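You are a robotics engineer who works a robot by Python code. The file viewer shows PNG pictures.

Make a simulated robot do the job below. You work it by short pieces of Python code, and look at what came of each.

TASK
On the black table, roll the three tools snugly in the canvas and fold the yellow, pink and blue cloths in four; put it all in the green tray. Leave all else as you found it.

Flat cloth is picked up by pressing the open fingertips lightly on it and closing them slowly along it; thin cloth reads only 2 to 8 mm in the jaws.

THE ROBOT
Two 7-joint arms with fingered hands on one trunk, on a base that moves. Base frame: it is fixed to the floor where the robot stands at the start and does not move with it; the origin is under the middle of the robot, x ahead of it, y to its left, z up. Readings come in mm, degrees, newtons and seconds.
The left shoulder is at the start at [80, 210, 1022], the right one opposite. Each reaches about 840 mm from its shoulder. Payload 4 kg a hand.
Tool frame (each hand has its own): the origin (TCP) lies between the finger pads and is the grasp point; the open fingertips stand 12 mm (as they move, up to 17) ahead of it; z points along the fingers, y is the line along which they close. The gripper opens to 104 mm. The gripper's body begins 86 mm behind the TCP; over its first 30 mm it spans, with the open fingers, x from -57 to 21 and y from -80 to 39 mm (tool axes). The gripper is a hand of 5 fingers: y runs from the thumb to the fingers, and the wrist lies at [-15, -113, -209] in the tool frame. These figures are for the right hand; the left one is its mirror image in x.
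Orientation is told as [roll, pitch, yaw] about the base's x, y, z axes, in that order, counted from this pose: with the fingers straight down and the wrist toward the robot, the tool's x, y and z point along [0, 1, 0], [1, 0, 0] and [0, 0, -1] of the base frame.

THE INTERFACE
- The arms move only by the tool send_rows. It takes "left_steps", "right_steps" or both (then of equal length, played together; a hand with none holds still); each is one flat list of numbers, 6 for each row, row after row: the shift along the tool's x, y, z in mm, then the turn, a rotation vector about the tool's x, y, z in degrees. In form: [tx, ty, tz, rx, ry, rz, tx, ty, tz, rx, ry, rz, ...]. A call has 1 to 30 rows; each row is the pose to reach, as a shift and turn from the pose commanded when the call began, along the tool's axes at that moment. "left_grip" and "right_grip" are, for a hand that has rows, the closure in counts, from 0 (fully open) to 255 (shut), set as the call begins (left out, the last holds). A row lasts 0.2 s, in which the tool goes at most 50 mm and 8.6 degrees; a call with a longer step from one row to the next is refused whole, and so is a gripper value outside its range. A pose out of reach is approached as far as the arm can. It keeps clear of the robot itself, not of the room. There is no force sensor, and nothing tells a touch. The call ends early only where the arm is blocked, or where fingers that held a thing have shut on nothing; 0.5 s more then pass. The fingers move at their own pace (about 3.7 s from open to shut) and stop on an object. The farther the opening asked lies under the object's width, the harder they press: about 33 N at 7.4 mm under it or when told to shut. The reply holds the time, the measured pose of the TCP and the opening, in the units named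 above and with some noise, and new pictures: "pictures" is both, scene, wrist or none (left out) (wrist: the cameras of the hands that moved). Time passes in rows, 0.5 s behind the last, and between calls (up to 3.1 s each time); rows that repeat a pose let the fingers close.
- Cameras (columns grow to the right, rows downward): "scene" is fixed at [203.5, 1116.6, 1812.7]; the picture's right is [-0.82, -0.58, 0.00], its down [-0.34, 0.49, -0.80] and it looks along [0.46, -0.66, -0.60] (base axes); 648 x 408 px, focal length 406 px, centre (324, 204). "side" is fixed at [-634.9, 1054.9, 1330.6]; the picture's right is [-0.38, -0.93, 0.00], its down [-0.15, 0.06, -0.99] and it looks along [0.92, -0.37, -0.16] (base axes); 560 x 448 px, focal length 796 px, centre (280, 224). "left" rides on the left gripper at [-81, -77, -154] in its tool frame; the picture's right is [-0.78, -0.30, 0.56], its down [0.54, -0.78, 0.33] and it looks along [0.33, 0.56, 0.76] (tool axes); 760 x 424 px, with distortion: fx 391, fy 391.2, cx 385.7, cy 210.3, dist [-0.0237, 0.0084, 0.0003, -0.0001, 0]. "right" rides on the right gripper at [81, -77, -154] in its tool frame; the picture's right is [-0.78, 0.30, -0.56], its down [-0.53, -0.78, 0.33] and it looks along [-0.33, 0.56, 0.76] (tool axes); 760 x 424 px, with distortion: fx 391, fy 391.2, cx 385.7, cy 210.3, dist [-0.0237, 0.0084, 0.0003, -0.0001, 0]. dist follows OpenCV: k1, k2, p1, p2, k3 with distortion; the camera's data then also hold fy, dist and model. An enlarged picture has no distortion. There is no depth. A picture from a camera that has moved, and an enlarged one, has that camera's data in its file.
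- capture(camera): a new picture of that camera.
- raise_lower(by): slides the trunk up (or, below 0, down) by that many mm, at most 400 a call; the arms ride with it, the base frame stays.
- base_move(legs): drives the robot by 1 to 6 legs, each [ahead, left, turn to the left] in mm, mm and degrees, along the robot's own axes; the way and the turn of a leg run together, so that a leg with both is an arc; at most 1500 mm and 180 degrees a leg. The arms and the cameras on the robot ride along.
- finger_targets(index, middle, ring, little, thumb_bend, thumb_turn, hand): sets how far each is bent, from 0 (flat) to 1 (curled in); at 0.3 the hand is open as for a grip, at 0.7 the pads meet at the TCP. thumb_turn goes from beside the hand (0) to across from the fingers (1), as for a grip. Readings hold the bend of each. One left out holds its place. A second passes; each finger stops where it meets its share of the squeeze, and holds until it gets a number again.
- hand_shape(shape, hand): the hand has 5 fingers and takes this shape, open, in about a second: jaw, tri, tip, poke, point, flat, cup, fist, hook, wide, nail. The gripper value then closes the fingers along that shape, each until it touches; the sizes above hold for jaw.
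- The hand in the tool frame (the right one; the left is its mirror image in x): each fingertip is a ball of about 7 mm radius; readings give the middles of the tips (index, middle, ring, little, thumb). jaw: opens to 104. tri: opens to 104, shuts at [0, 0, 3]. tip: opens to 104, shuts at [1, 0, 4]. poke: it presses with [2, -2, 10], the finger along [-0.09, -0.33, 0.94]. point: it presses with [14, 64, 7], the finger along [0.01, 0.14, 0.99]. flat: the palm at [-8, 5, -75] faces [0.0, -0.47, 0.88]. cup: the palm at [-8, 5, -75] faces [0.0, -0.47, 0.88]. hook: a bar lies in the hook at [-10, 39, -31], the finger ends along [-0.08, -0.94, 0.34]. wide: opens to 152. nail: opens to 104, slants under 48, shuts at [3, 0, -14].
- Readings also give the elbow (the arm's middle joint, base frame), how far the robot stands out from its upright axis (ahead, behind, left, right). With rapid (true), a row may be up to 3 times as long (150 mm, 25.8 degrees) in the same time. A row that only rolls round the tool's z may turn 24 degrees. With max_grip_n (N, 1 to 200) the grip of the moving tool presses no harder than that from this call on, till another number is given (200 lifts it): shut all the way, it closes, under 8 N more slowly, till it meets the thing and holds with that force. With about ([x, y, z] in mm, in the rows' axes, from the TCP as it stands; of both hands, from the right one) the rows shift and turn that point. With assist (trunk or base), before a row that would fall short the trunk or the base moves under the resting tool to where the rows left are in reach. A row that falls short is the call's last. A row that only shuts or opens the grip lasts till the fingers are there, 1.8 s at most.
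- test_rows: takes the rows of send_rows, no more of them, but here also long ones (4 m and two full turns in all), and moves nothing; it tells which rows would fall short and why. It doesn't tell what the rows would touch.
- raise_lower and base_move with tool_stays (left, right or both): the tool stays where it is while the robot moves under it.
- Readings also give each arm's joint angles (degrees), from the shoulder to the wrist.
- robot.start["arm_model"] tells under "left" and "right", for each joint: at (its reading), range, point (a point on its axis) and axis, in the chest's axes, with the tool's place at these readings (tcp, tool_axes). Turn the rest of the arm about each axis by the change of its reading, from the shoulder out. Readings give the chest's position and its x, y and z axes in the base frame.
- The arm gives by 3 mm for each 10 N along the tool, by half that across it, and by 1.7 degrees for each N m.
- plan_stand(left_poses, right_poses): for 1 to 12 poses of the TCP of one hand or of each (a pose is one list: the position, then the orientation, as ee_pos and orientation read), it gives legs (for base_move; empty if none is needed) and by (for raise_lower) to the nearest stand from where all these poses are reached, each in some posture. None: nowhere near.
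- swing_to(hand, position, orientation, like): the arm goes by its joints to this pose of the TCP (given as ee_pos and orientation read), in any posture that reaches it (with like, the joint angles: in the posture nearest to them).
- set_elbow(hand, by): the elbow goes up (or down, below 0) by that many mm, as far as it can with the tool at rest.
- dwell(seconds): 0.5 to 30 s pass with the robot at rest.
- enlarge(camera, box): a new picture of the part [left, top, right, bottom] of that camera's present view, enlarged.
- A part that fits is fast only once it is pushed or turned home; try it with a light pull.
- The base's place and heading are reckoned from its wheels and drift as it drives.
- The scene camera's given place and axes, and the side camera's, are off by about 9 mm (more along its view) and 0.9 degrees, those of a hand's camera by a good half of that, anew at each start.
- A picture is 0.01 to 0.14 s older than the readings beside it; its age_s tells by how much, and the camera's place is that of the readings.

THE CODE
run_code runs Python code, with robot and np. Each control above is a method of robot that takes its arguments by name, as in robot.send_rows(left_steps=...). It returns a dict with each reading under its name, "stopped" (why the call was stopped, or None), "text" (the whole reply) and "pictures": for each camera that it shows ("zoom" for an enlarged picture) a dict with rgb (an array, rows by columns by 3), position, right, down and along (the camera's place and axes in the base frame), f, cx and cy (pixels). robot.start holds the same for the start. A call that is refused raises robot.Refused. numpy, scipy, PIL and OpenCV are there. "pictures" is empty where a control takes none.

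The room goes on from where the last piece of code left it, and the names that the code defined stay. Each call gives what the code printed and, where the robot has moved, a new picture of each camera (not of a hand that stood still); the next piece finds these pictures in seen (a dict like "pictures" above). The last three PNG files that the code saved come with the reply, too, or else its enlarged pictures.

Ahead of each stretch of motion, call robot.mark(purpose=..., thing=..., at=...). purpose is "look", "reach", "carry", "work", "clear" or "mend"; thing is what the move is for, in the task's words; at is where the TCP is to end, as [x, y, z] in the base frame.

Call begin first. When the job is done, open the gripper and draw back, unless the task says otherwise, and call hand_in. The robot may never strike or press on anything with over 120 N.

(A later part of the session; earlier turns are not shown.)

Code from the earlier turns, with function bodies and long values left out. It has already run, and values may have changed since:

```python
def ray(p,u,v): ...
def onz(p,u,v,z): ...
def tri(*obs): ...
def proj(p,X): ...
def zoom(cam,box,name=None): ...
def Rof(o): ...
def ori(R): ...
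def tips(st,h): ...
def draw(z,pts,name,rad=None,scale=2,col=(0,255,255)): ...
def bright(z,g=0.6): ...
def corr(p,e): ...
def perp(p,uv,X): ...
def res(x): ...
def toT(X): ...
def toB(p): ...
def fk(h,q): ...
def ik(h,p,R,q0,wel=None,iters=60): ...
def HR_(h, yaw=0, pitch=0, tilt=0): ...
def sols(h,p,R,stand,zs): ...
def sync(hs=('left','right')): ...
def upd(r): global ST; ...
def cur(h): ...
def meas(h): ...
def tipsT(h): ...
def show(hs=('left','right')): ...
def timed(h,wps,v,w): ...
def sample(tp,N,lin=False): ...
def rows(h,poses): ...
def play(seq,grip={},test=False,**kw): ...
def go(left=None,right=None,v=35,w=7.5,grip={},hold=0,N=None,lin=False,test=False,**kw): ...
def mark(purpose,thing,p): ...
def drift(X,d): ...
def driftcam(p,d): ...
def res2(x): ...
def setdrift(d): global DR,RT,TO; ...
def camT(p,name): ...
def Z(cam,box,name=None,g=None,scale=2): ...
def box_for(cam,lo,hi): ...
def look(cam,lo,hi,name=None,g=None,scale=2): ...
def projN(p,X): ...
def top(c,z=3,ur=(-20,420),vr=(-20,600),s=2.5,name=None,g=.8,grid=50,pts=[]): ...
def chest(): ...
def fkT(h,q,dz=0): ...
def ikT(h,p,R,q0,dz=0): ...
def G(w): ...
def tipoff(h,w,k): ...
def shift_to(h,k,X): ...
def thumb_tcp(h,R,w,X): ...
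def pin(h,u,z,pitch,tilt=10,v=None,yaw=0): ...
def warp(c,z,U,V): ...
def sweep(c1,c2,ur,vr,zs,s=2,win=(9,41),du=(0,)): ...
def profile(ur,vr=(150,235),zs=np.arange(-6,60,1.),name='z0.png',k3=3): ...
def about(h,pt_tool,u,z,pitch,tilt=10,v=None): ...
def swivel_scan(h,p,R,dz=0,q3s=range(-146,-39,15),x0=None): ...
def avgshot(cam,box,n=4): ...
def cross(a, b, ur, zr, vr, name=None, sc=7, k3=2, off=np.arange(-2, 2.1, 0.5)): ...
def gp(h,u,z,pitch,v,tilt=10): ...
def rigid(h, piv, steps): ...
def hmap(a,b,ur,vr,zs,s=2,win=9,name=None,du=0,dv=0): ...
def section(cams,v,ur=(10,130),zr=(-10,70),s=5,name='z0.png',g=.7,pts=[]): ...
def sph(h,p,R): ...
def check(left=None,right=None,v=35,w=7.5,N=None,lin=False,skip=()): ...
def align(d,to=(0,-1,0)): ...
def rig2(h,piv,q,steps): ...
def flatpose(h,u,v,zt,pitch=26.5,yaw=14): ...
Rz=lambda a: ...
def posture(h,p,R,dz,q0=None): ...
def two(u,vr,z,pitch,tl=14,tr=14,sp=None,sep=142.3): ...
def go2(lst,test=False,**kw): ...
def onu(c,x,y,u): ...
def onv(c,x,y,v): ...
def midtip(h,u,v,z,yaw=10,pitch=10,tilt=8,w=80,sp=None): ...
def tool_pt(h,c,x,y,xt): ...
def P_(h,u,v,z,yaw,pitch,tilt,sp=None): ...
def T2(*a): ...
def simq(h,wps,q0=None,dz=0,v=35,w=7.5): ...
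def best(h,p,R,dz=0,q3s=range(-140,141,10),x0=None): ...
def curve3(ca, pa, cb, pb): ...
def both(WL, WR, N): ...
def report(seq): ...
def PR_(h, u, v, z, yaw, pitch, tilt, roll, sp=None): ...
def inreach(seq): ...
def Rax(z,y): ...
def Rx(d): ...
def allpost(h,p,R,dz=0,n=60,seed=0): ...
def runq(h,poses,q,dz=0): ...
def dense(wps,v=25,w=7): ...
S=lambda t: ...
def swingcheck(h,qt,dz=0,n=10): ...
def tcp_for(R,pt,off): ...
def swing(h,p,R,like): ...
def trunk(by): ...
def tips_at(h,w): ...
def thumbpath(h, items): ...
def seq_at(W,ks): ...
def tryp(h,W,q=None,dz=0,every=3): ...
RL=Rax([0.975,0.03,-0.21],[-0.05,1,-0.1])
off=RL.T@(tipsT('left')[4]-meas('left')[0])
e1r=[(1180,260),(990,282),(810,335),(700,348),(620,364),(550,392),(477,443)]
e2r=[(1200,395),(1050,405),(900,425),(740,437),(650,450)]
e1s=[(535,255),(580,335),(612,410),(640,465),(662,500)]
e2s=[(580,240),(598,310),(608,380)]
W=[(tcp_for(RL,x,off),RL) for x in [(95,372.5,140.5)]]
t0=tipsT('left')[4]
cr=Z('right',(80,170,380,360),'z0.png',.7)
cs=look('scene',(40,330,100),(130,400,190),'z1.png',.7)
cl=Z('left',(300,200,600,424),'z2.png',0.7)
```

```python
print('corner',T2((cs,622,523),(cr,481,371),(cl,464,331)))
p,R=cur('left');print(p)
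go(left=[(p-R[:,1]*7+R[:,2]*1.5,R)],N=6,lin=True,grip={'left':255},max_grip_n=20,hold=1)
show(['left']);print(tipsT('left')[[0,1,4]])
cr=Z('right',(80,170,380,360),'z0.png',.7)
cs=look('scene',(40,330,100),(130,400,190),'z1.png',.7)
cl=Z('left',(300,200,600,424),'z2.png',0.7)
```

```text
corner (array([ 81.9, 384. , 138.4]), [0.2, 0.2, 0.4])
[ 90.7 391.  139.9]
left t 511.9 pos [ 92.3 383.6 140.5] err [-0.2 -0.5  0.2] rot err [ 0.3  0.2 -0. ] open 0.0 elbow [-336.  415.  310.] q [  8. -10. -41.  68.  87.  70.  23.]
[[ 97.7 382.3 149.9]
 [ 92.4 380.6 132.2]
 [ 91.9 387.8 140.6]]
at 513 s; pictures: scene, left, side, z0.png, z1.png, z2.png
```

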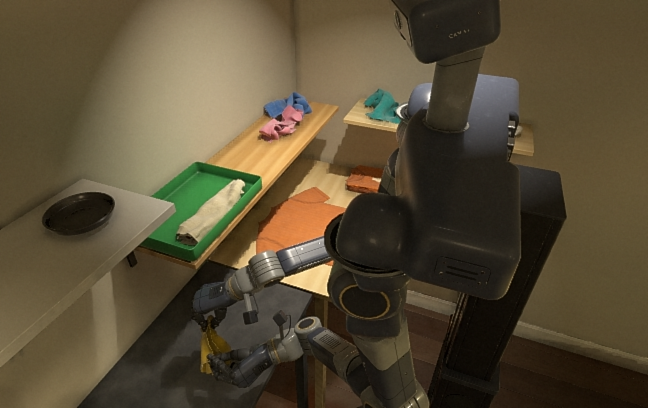

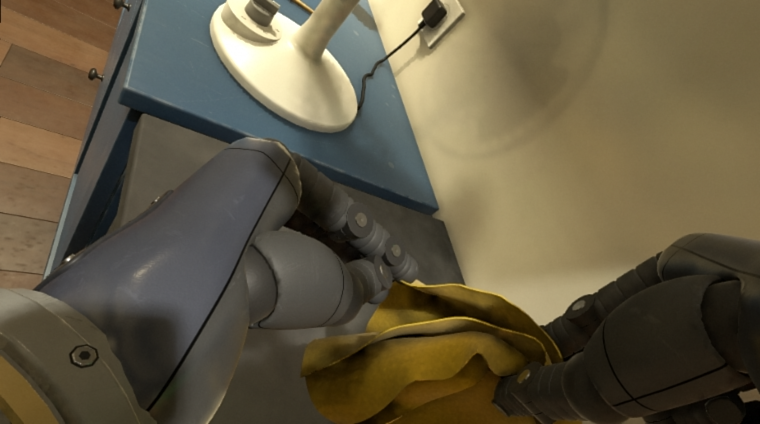

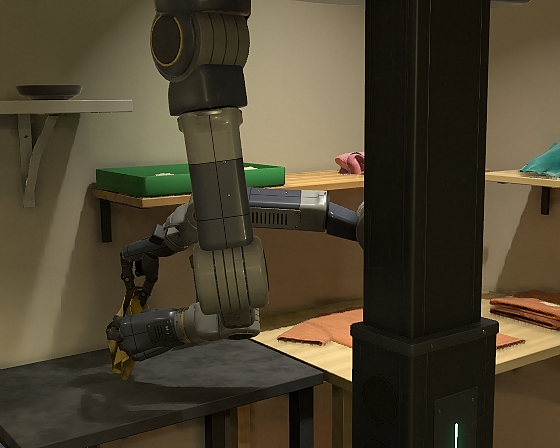

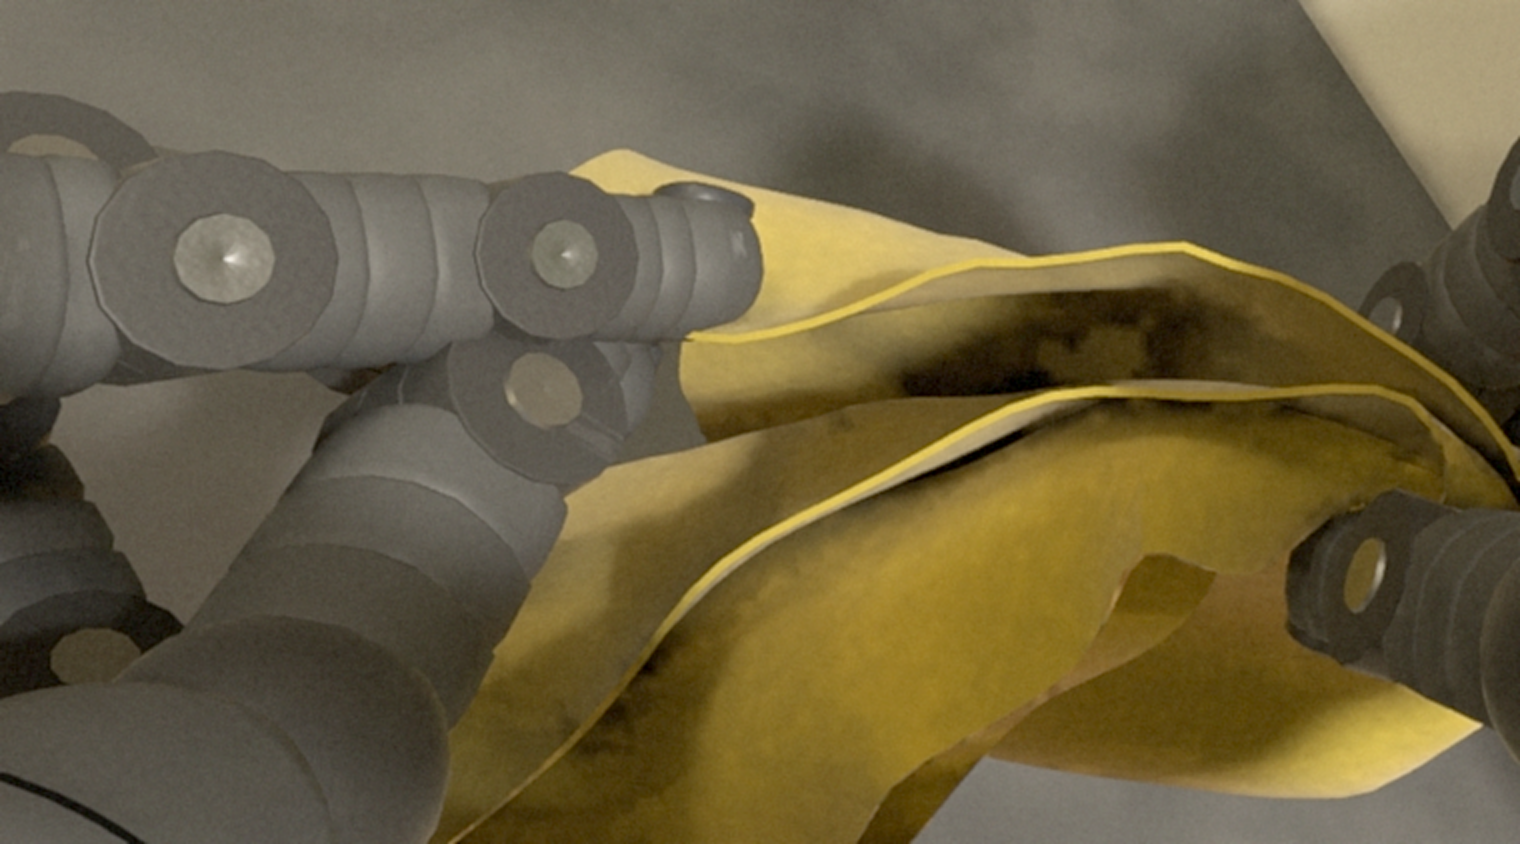

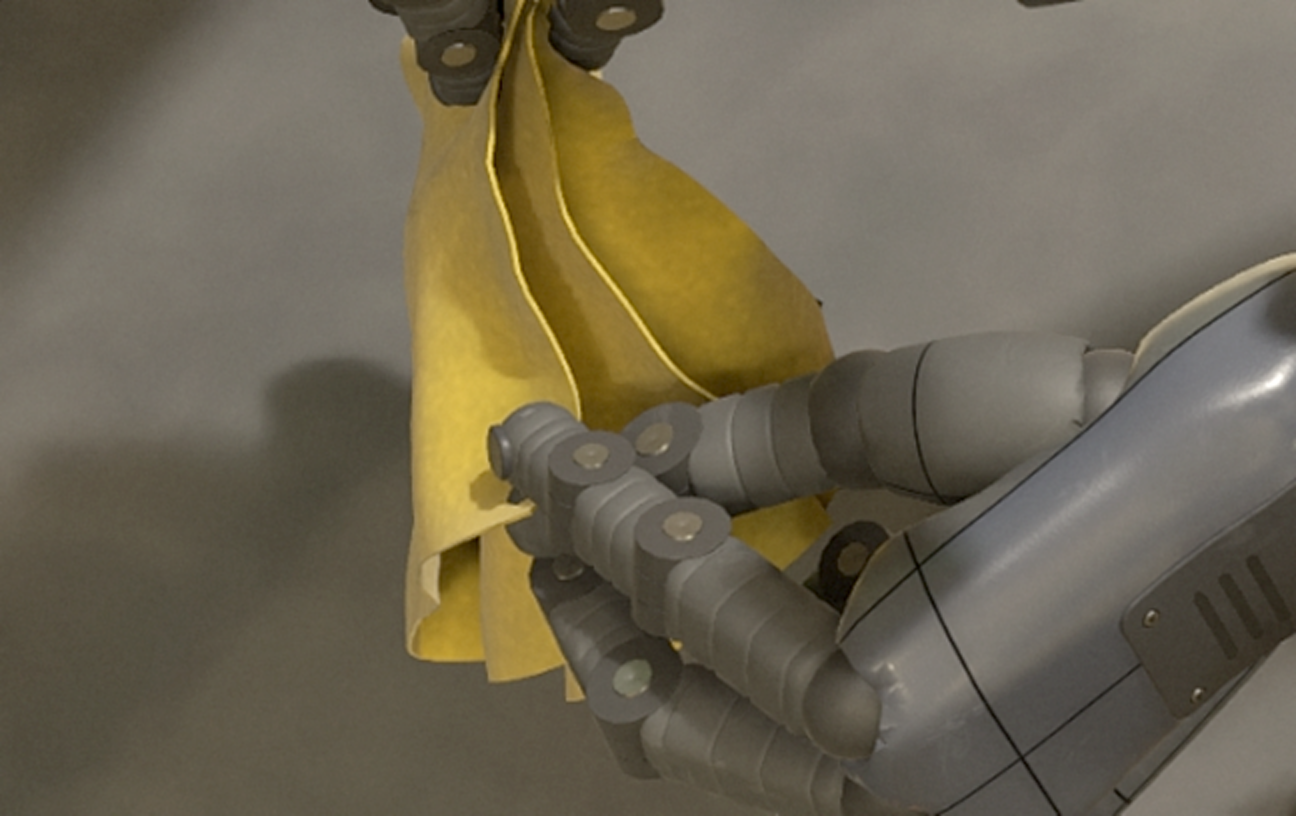

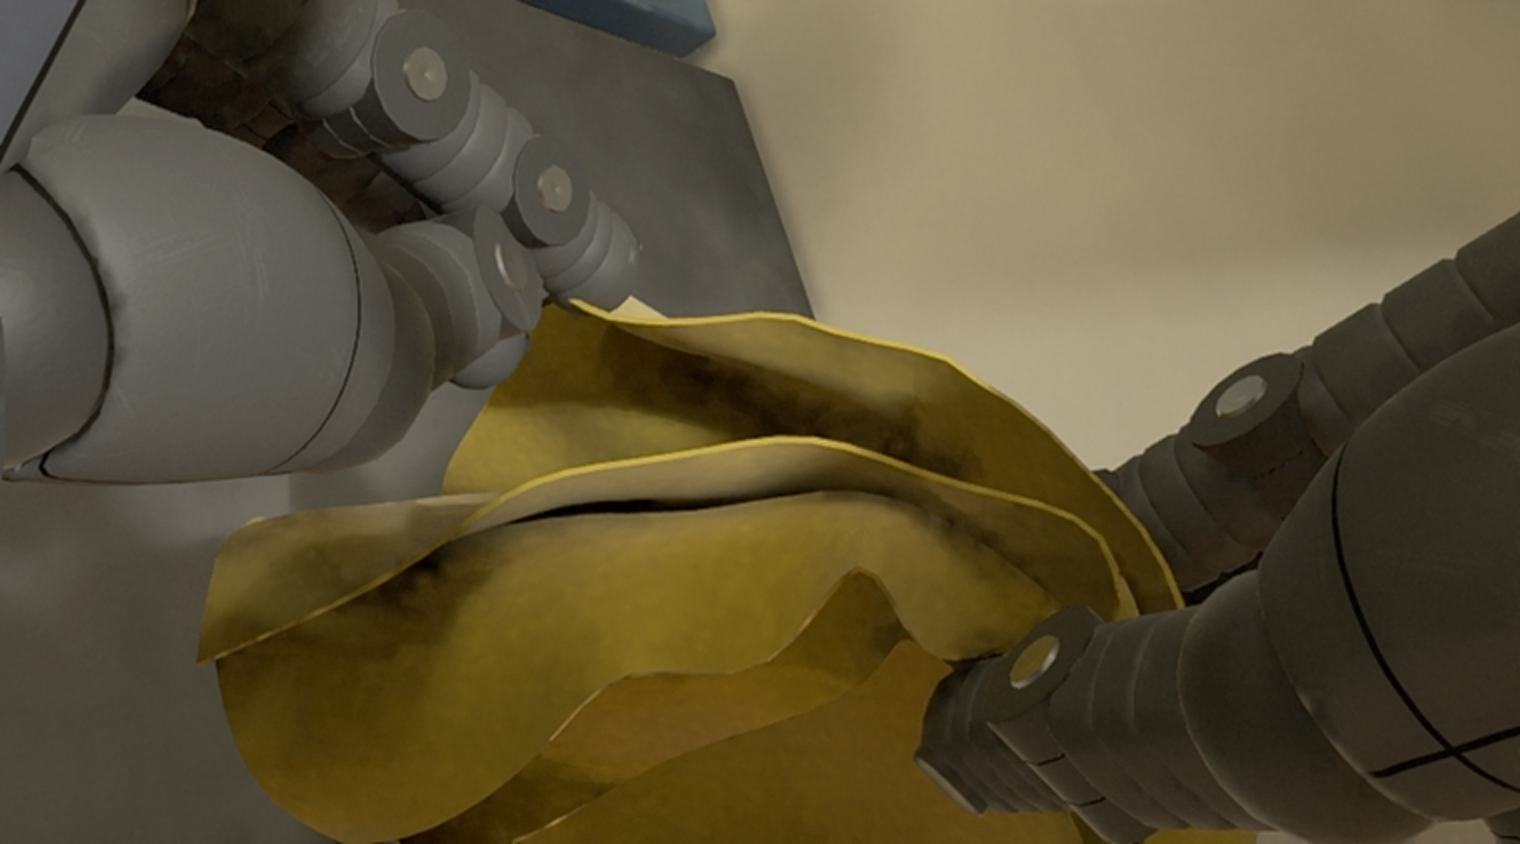

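```python
cr=look('right',(75,370,125),(110,395,160),'z0.png',.6)
cs=look('scene',(70,365,115),(115,400,165),'z1.png',.6)
cl=look('left',(75,370,125),(110,395,160),'z2.png',.6)
```

```text
at 513 s; pictures: z0.png, z1.png, z2.png
```

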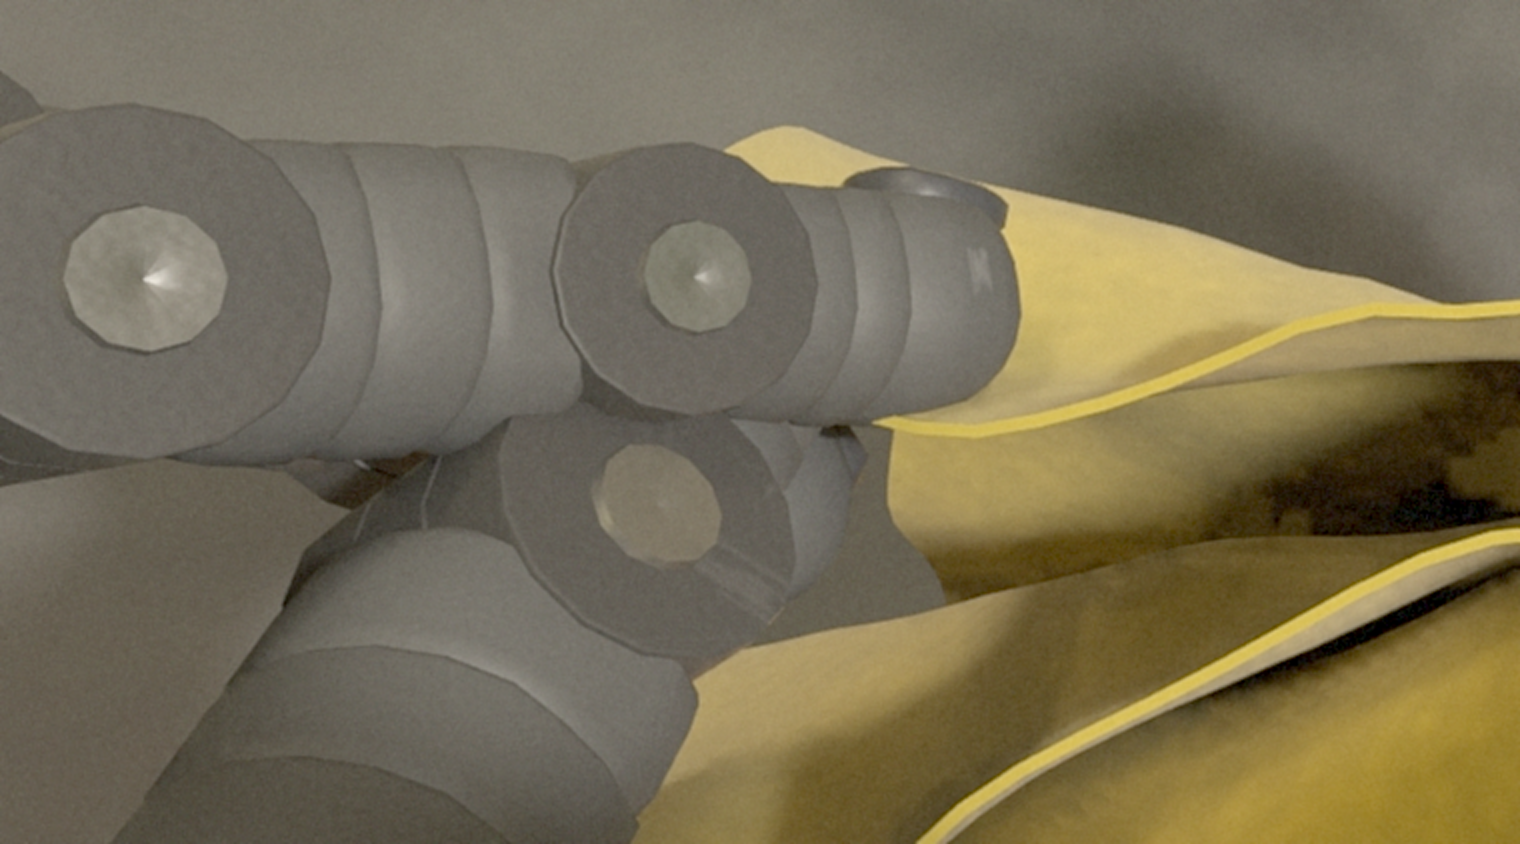

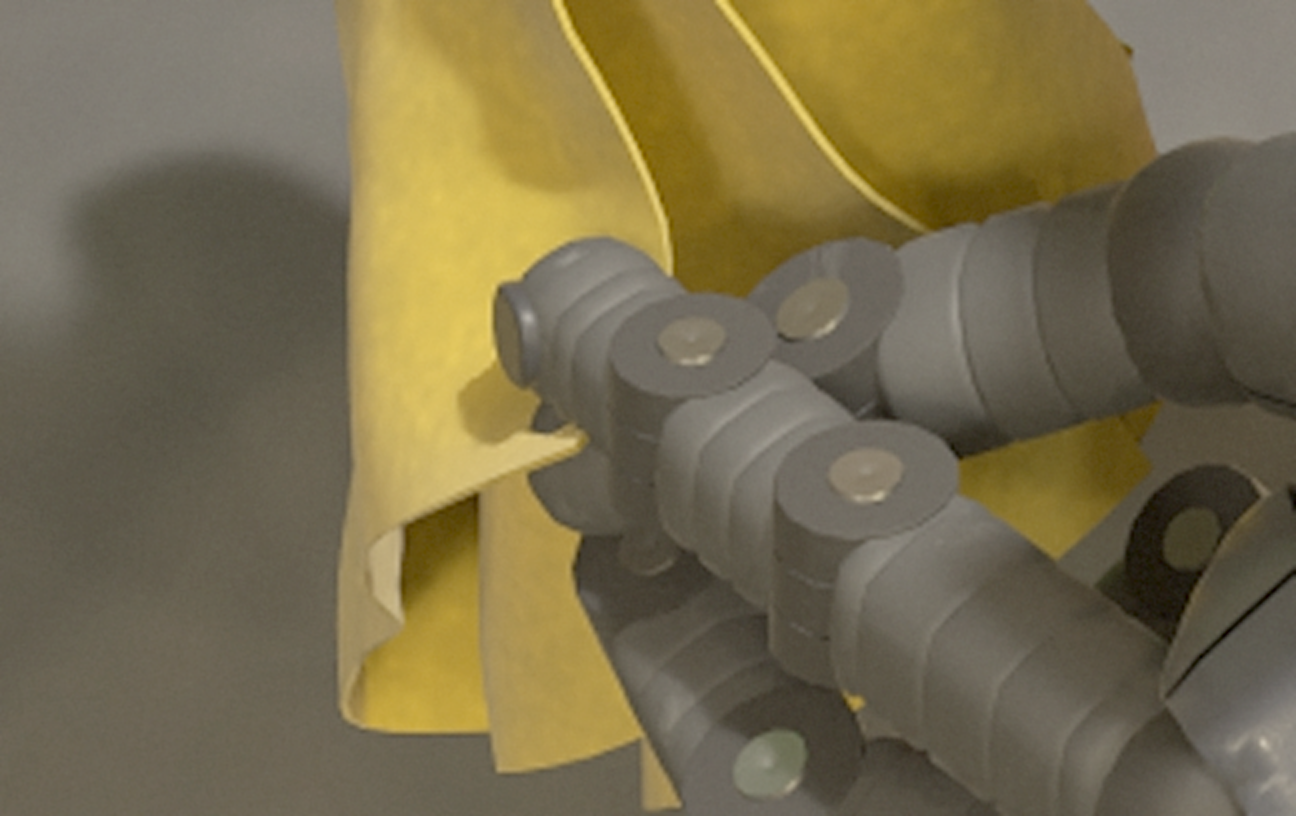

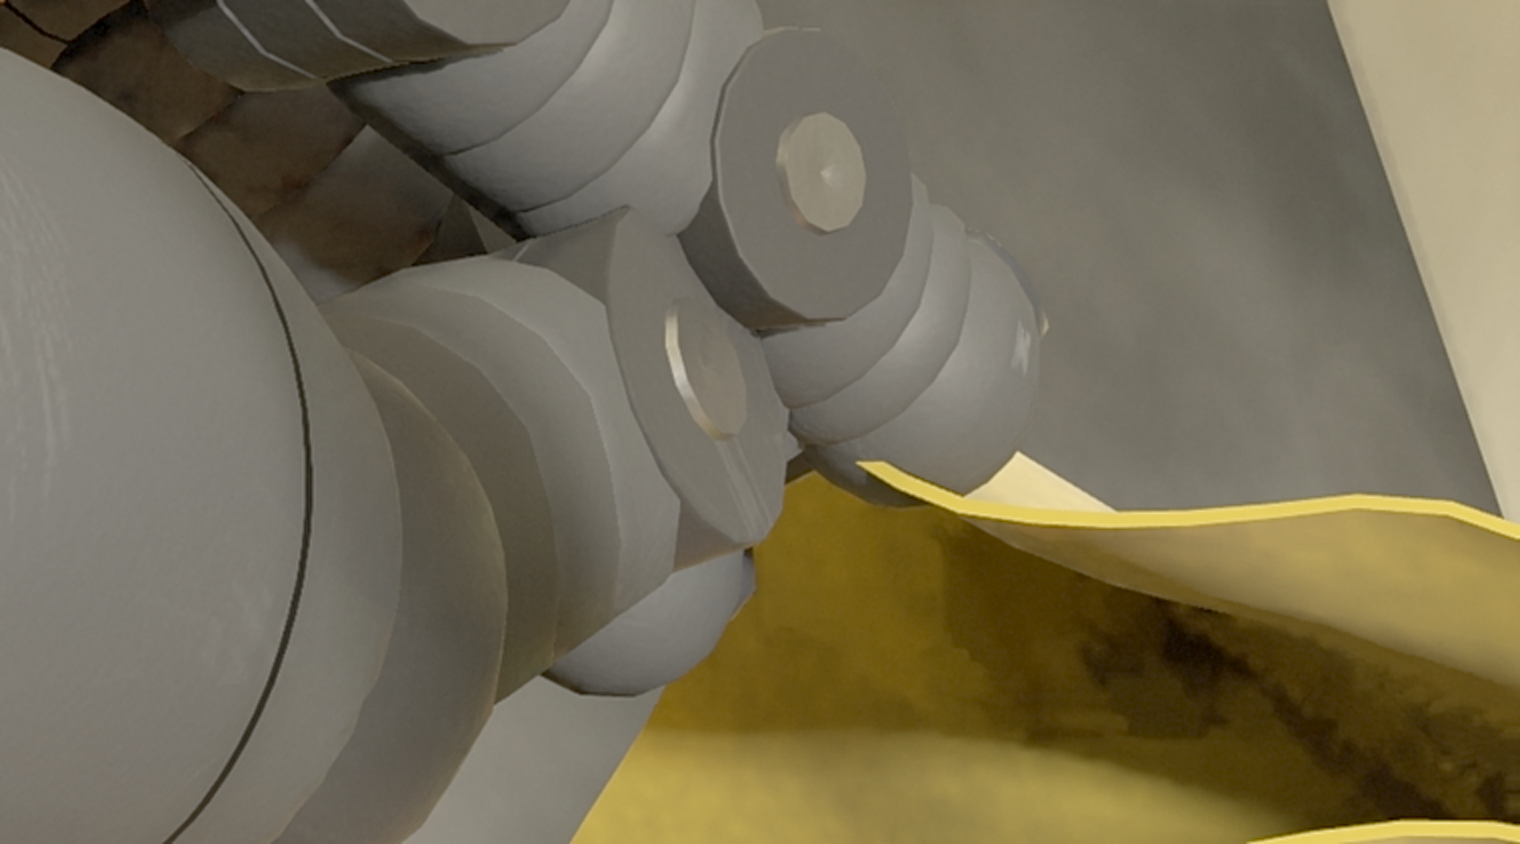

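```python
print('corner',T2((cr,875,423),(cl,862,463)))
W=[(tcp_for(RL,(88,366,143),off),RL)]
go(left=W,N=5,lin=True,grip={'left':G(22)})
t0=tipsT('left')[4];print(t0)
cr=Z('right',(80,170,380,360),'z0.png',.7)
cs=look('scene',(40,330,100),(130,400,190),'z1.png',.7)
cl=Z('left',(300,200,600,424),'z2.png',0.7)
```

```text
corner (array([ 92.6, 378.2, 149.9]), [0.4, 0.4])
[ 87.3 363.8 143.1]
at 515 s; pictures: scene, left, side, z0.png, z1.png, z2.png
```

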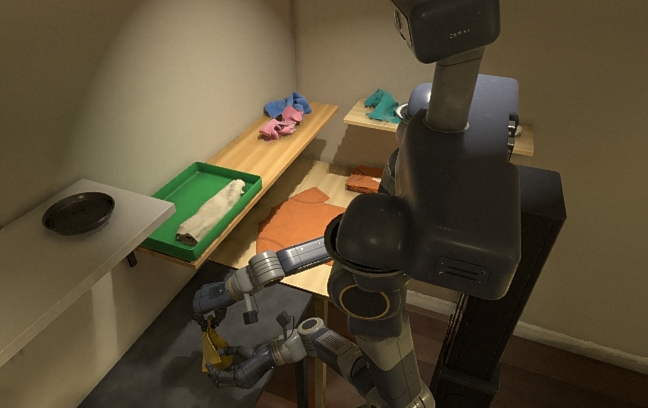

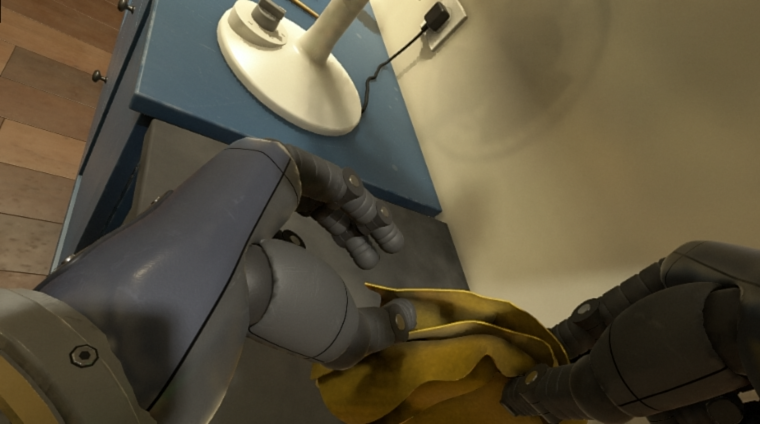

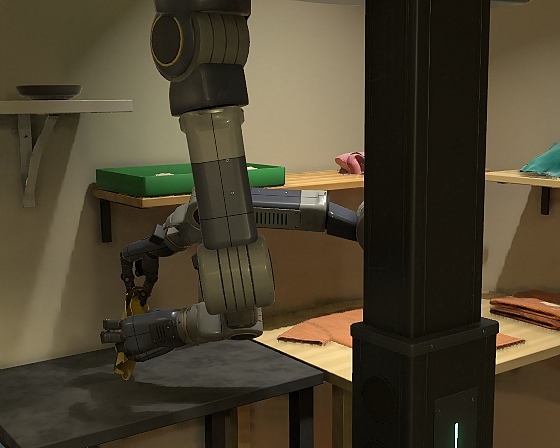

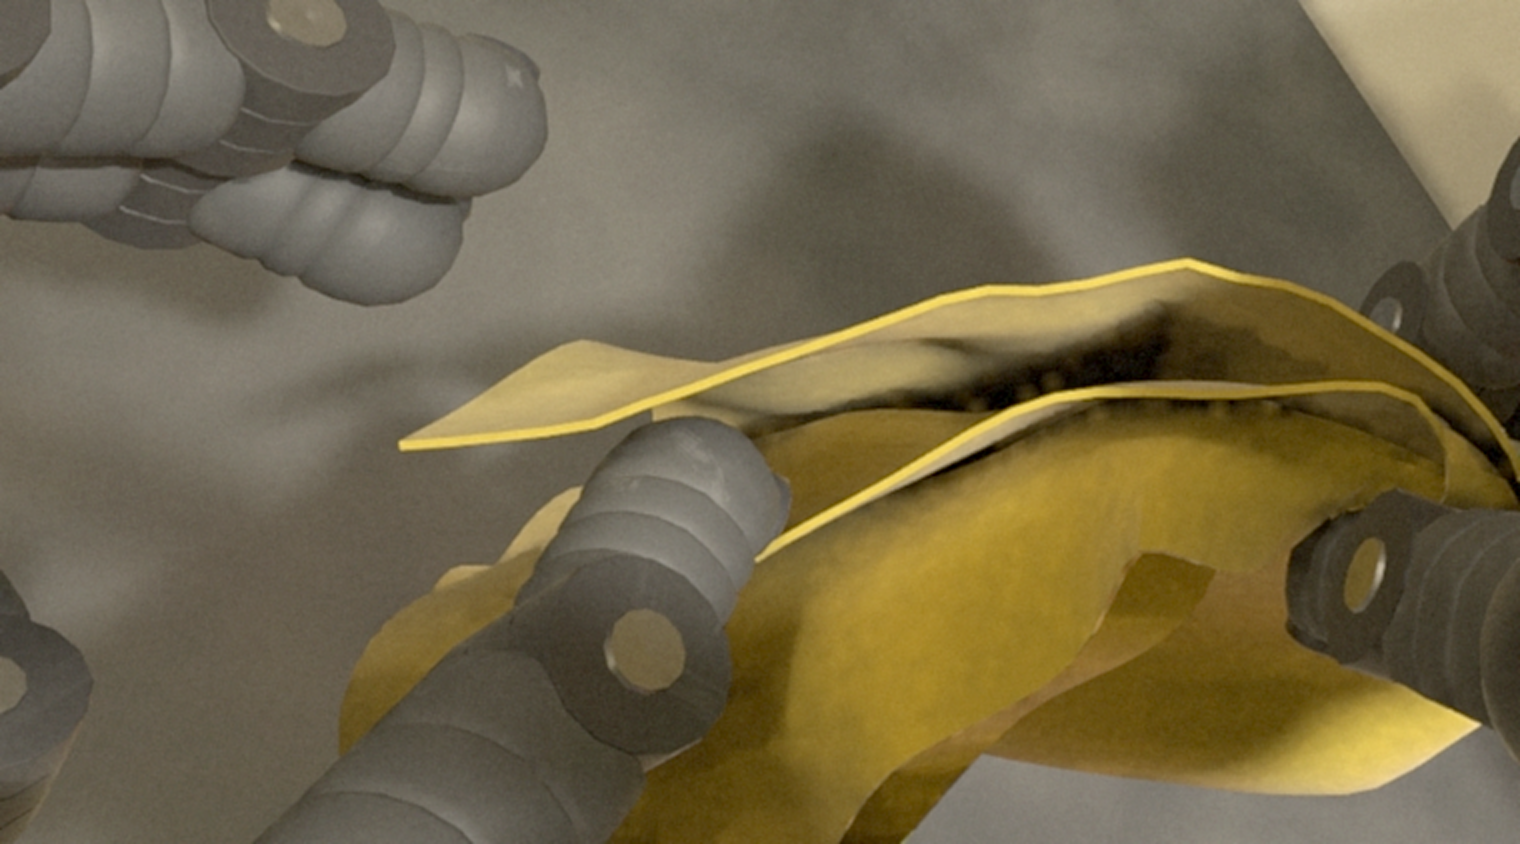

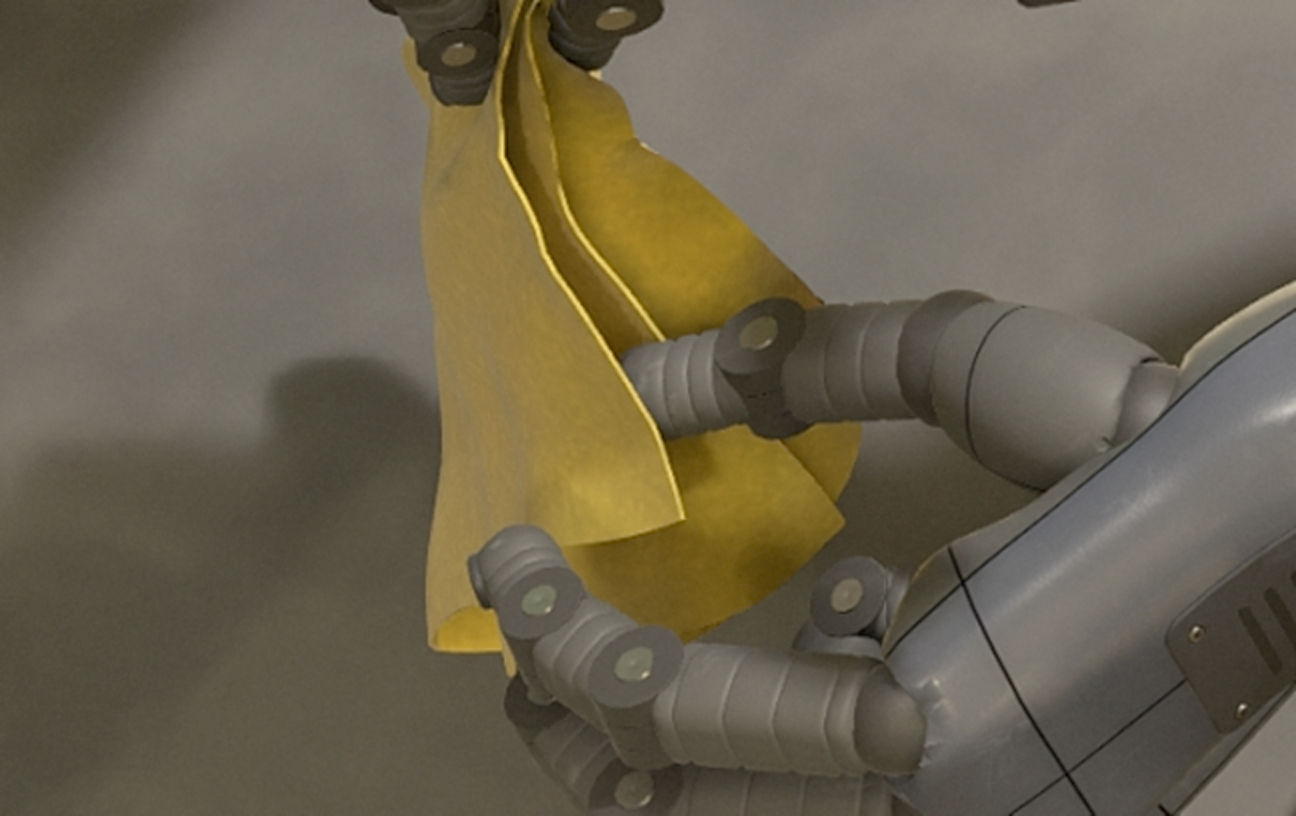

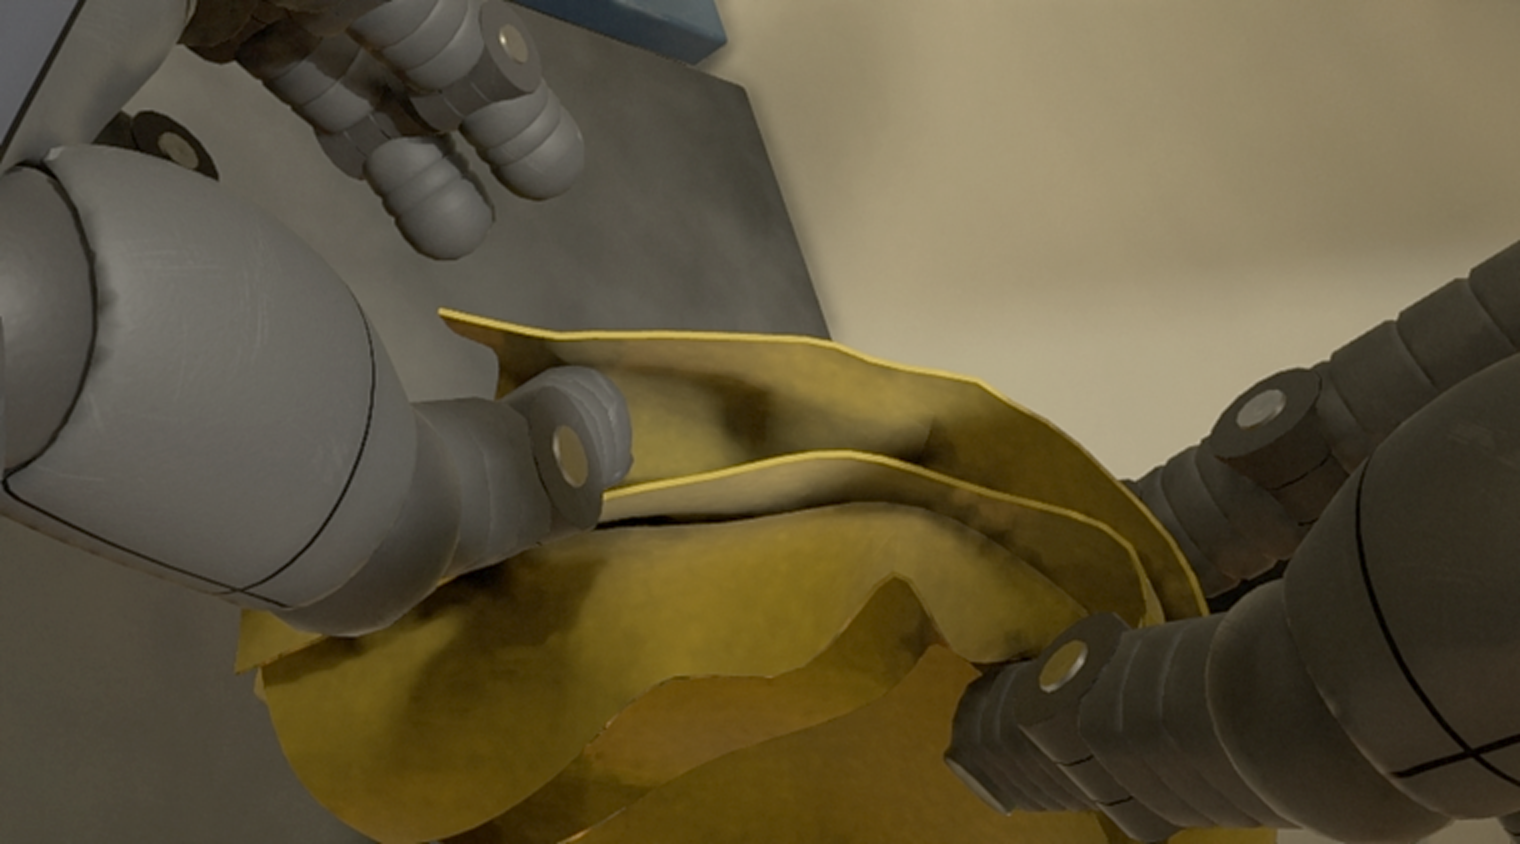

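```python
C=T2((cs,684,518),(cr,400,445),(cl,440,313));print('corner',C)
e1r=[(1188,263),(990,290),(830,340),(700,385),(600,423),(400,445)]
e1s=[(545,255),(590,330),(625,378),(660,435),(684,518)]
for x in curve3(cs,e1s,cr,e1r): print('e1',x)
s1l=[(440,313),(462,336),(495,350),(500,390)]
s1s=[(684,518),(640,533),(600,541),(565,546)]
for x in curve3(cs,s1s,cr,[(400,445),(470,400),(540,358),(582,342)]): print('s1',x)
for x in curve3(cs,s1s,cl,s1l): print('s1l',x)
print(tipsT('left')[[0,1,4]],meas('left')[0])
```

```text
corner (array([ 71.8, 380.3, 140.2]), [0.3, 0.2, 0.4])
e1 [104.5, 363.7, 175.2, 0.0]
e1 [94.5, 367.9, 165.1, 0.0]
e1 [86.9, 370.4, 158.9, 0.0]
e1 [79.2, 373.6, 151.2, 0.0]
e1 [71.7, 380.4, 140.9, 0.0]
s1 [71.7, 380.4, 140.9, 0.0]
s1 [80.1, 382.4, 134.4, 0.0]
s1 [87.9, 384.0, 129.7, 0.0]
s1 [94.8, 385.2, 125.7, 0.0]
s1l [72.1, 379.9, 139.9, 0.0]
s1l [80.6, 381.9, 133.3, 0.0]
s1l [88.4, 383.5, 128.6, 0.0]
s1l [95.2, 384.8, 124.9, 0.0]
[[ 88.4 403.2 147.7]
 [ 84.7 402.5 131.3]
 [ 87.3 363.8 143.1]] [ 83.5 383.9 142. ]
at 515 s; pictures: none, as the robot has not moved
```

```python
R2=Rax([0.985,-0.02,-0.12],[0.03,0.97,0.25])
Pc=np.array([96.5,376.6,142.5]);pe=Pc-R2[:,2]*3.5
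p1=pe+R2[:,1]*9
print(p1,pe)
check(left=[(p1,R2),(pe,R2)])
go(left=[(p1,R2)],N=3)
go(left=[(pe,R2)],N=4,lin=True,grip={'left':255},max_grip_n=20,hold=2)
show(['left']);print(tipsT('left')[[0,1,4]])
cr=look('right',(65,360,120),(120,400,170),'z0.png',.6)
cs=look('scene',(60,355,110),(125,405,175),'z1.png',.6)
cl=look('left',(65,360,120),(120,400,170),'z2.png',.6)
```

```text
[ 93.5 385.4 145.1] [ 93.  376.7 142.9]
rows 4 {'hands': (34, 0, (0, 0))}
left t 518.1 pos [ 93.  377.2 142.7] err [-0.   0.5 -0.2] rot err [-0.  -0.1 -0.2] open 0.0 elbow [-316.  422.  306.] q [  5.  -6. -40.  54.  70.  78.  27.]
[[ 97.7 376.3 151.4]
 [ 97.4 382.  135.5]
 [ 96.3 371.  141.2]]
at 518 s; pictures: scene, left, side, z0.png, z1.png, z2.png
```

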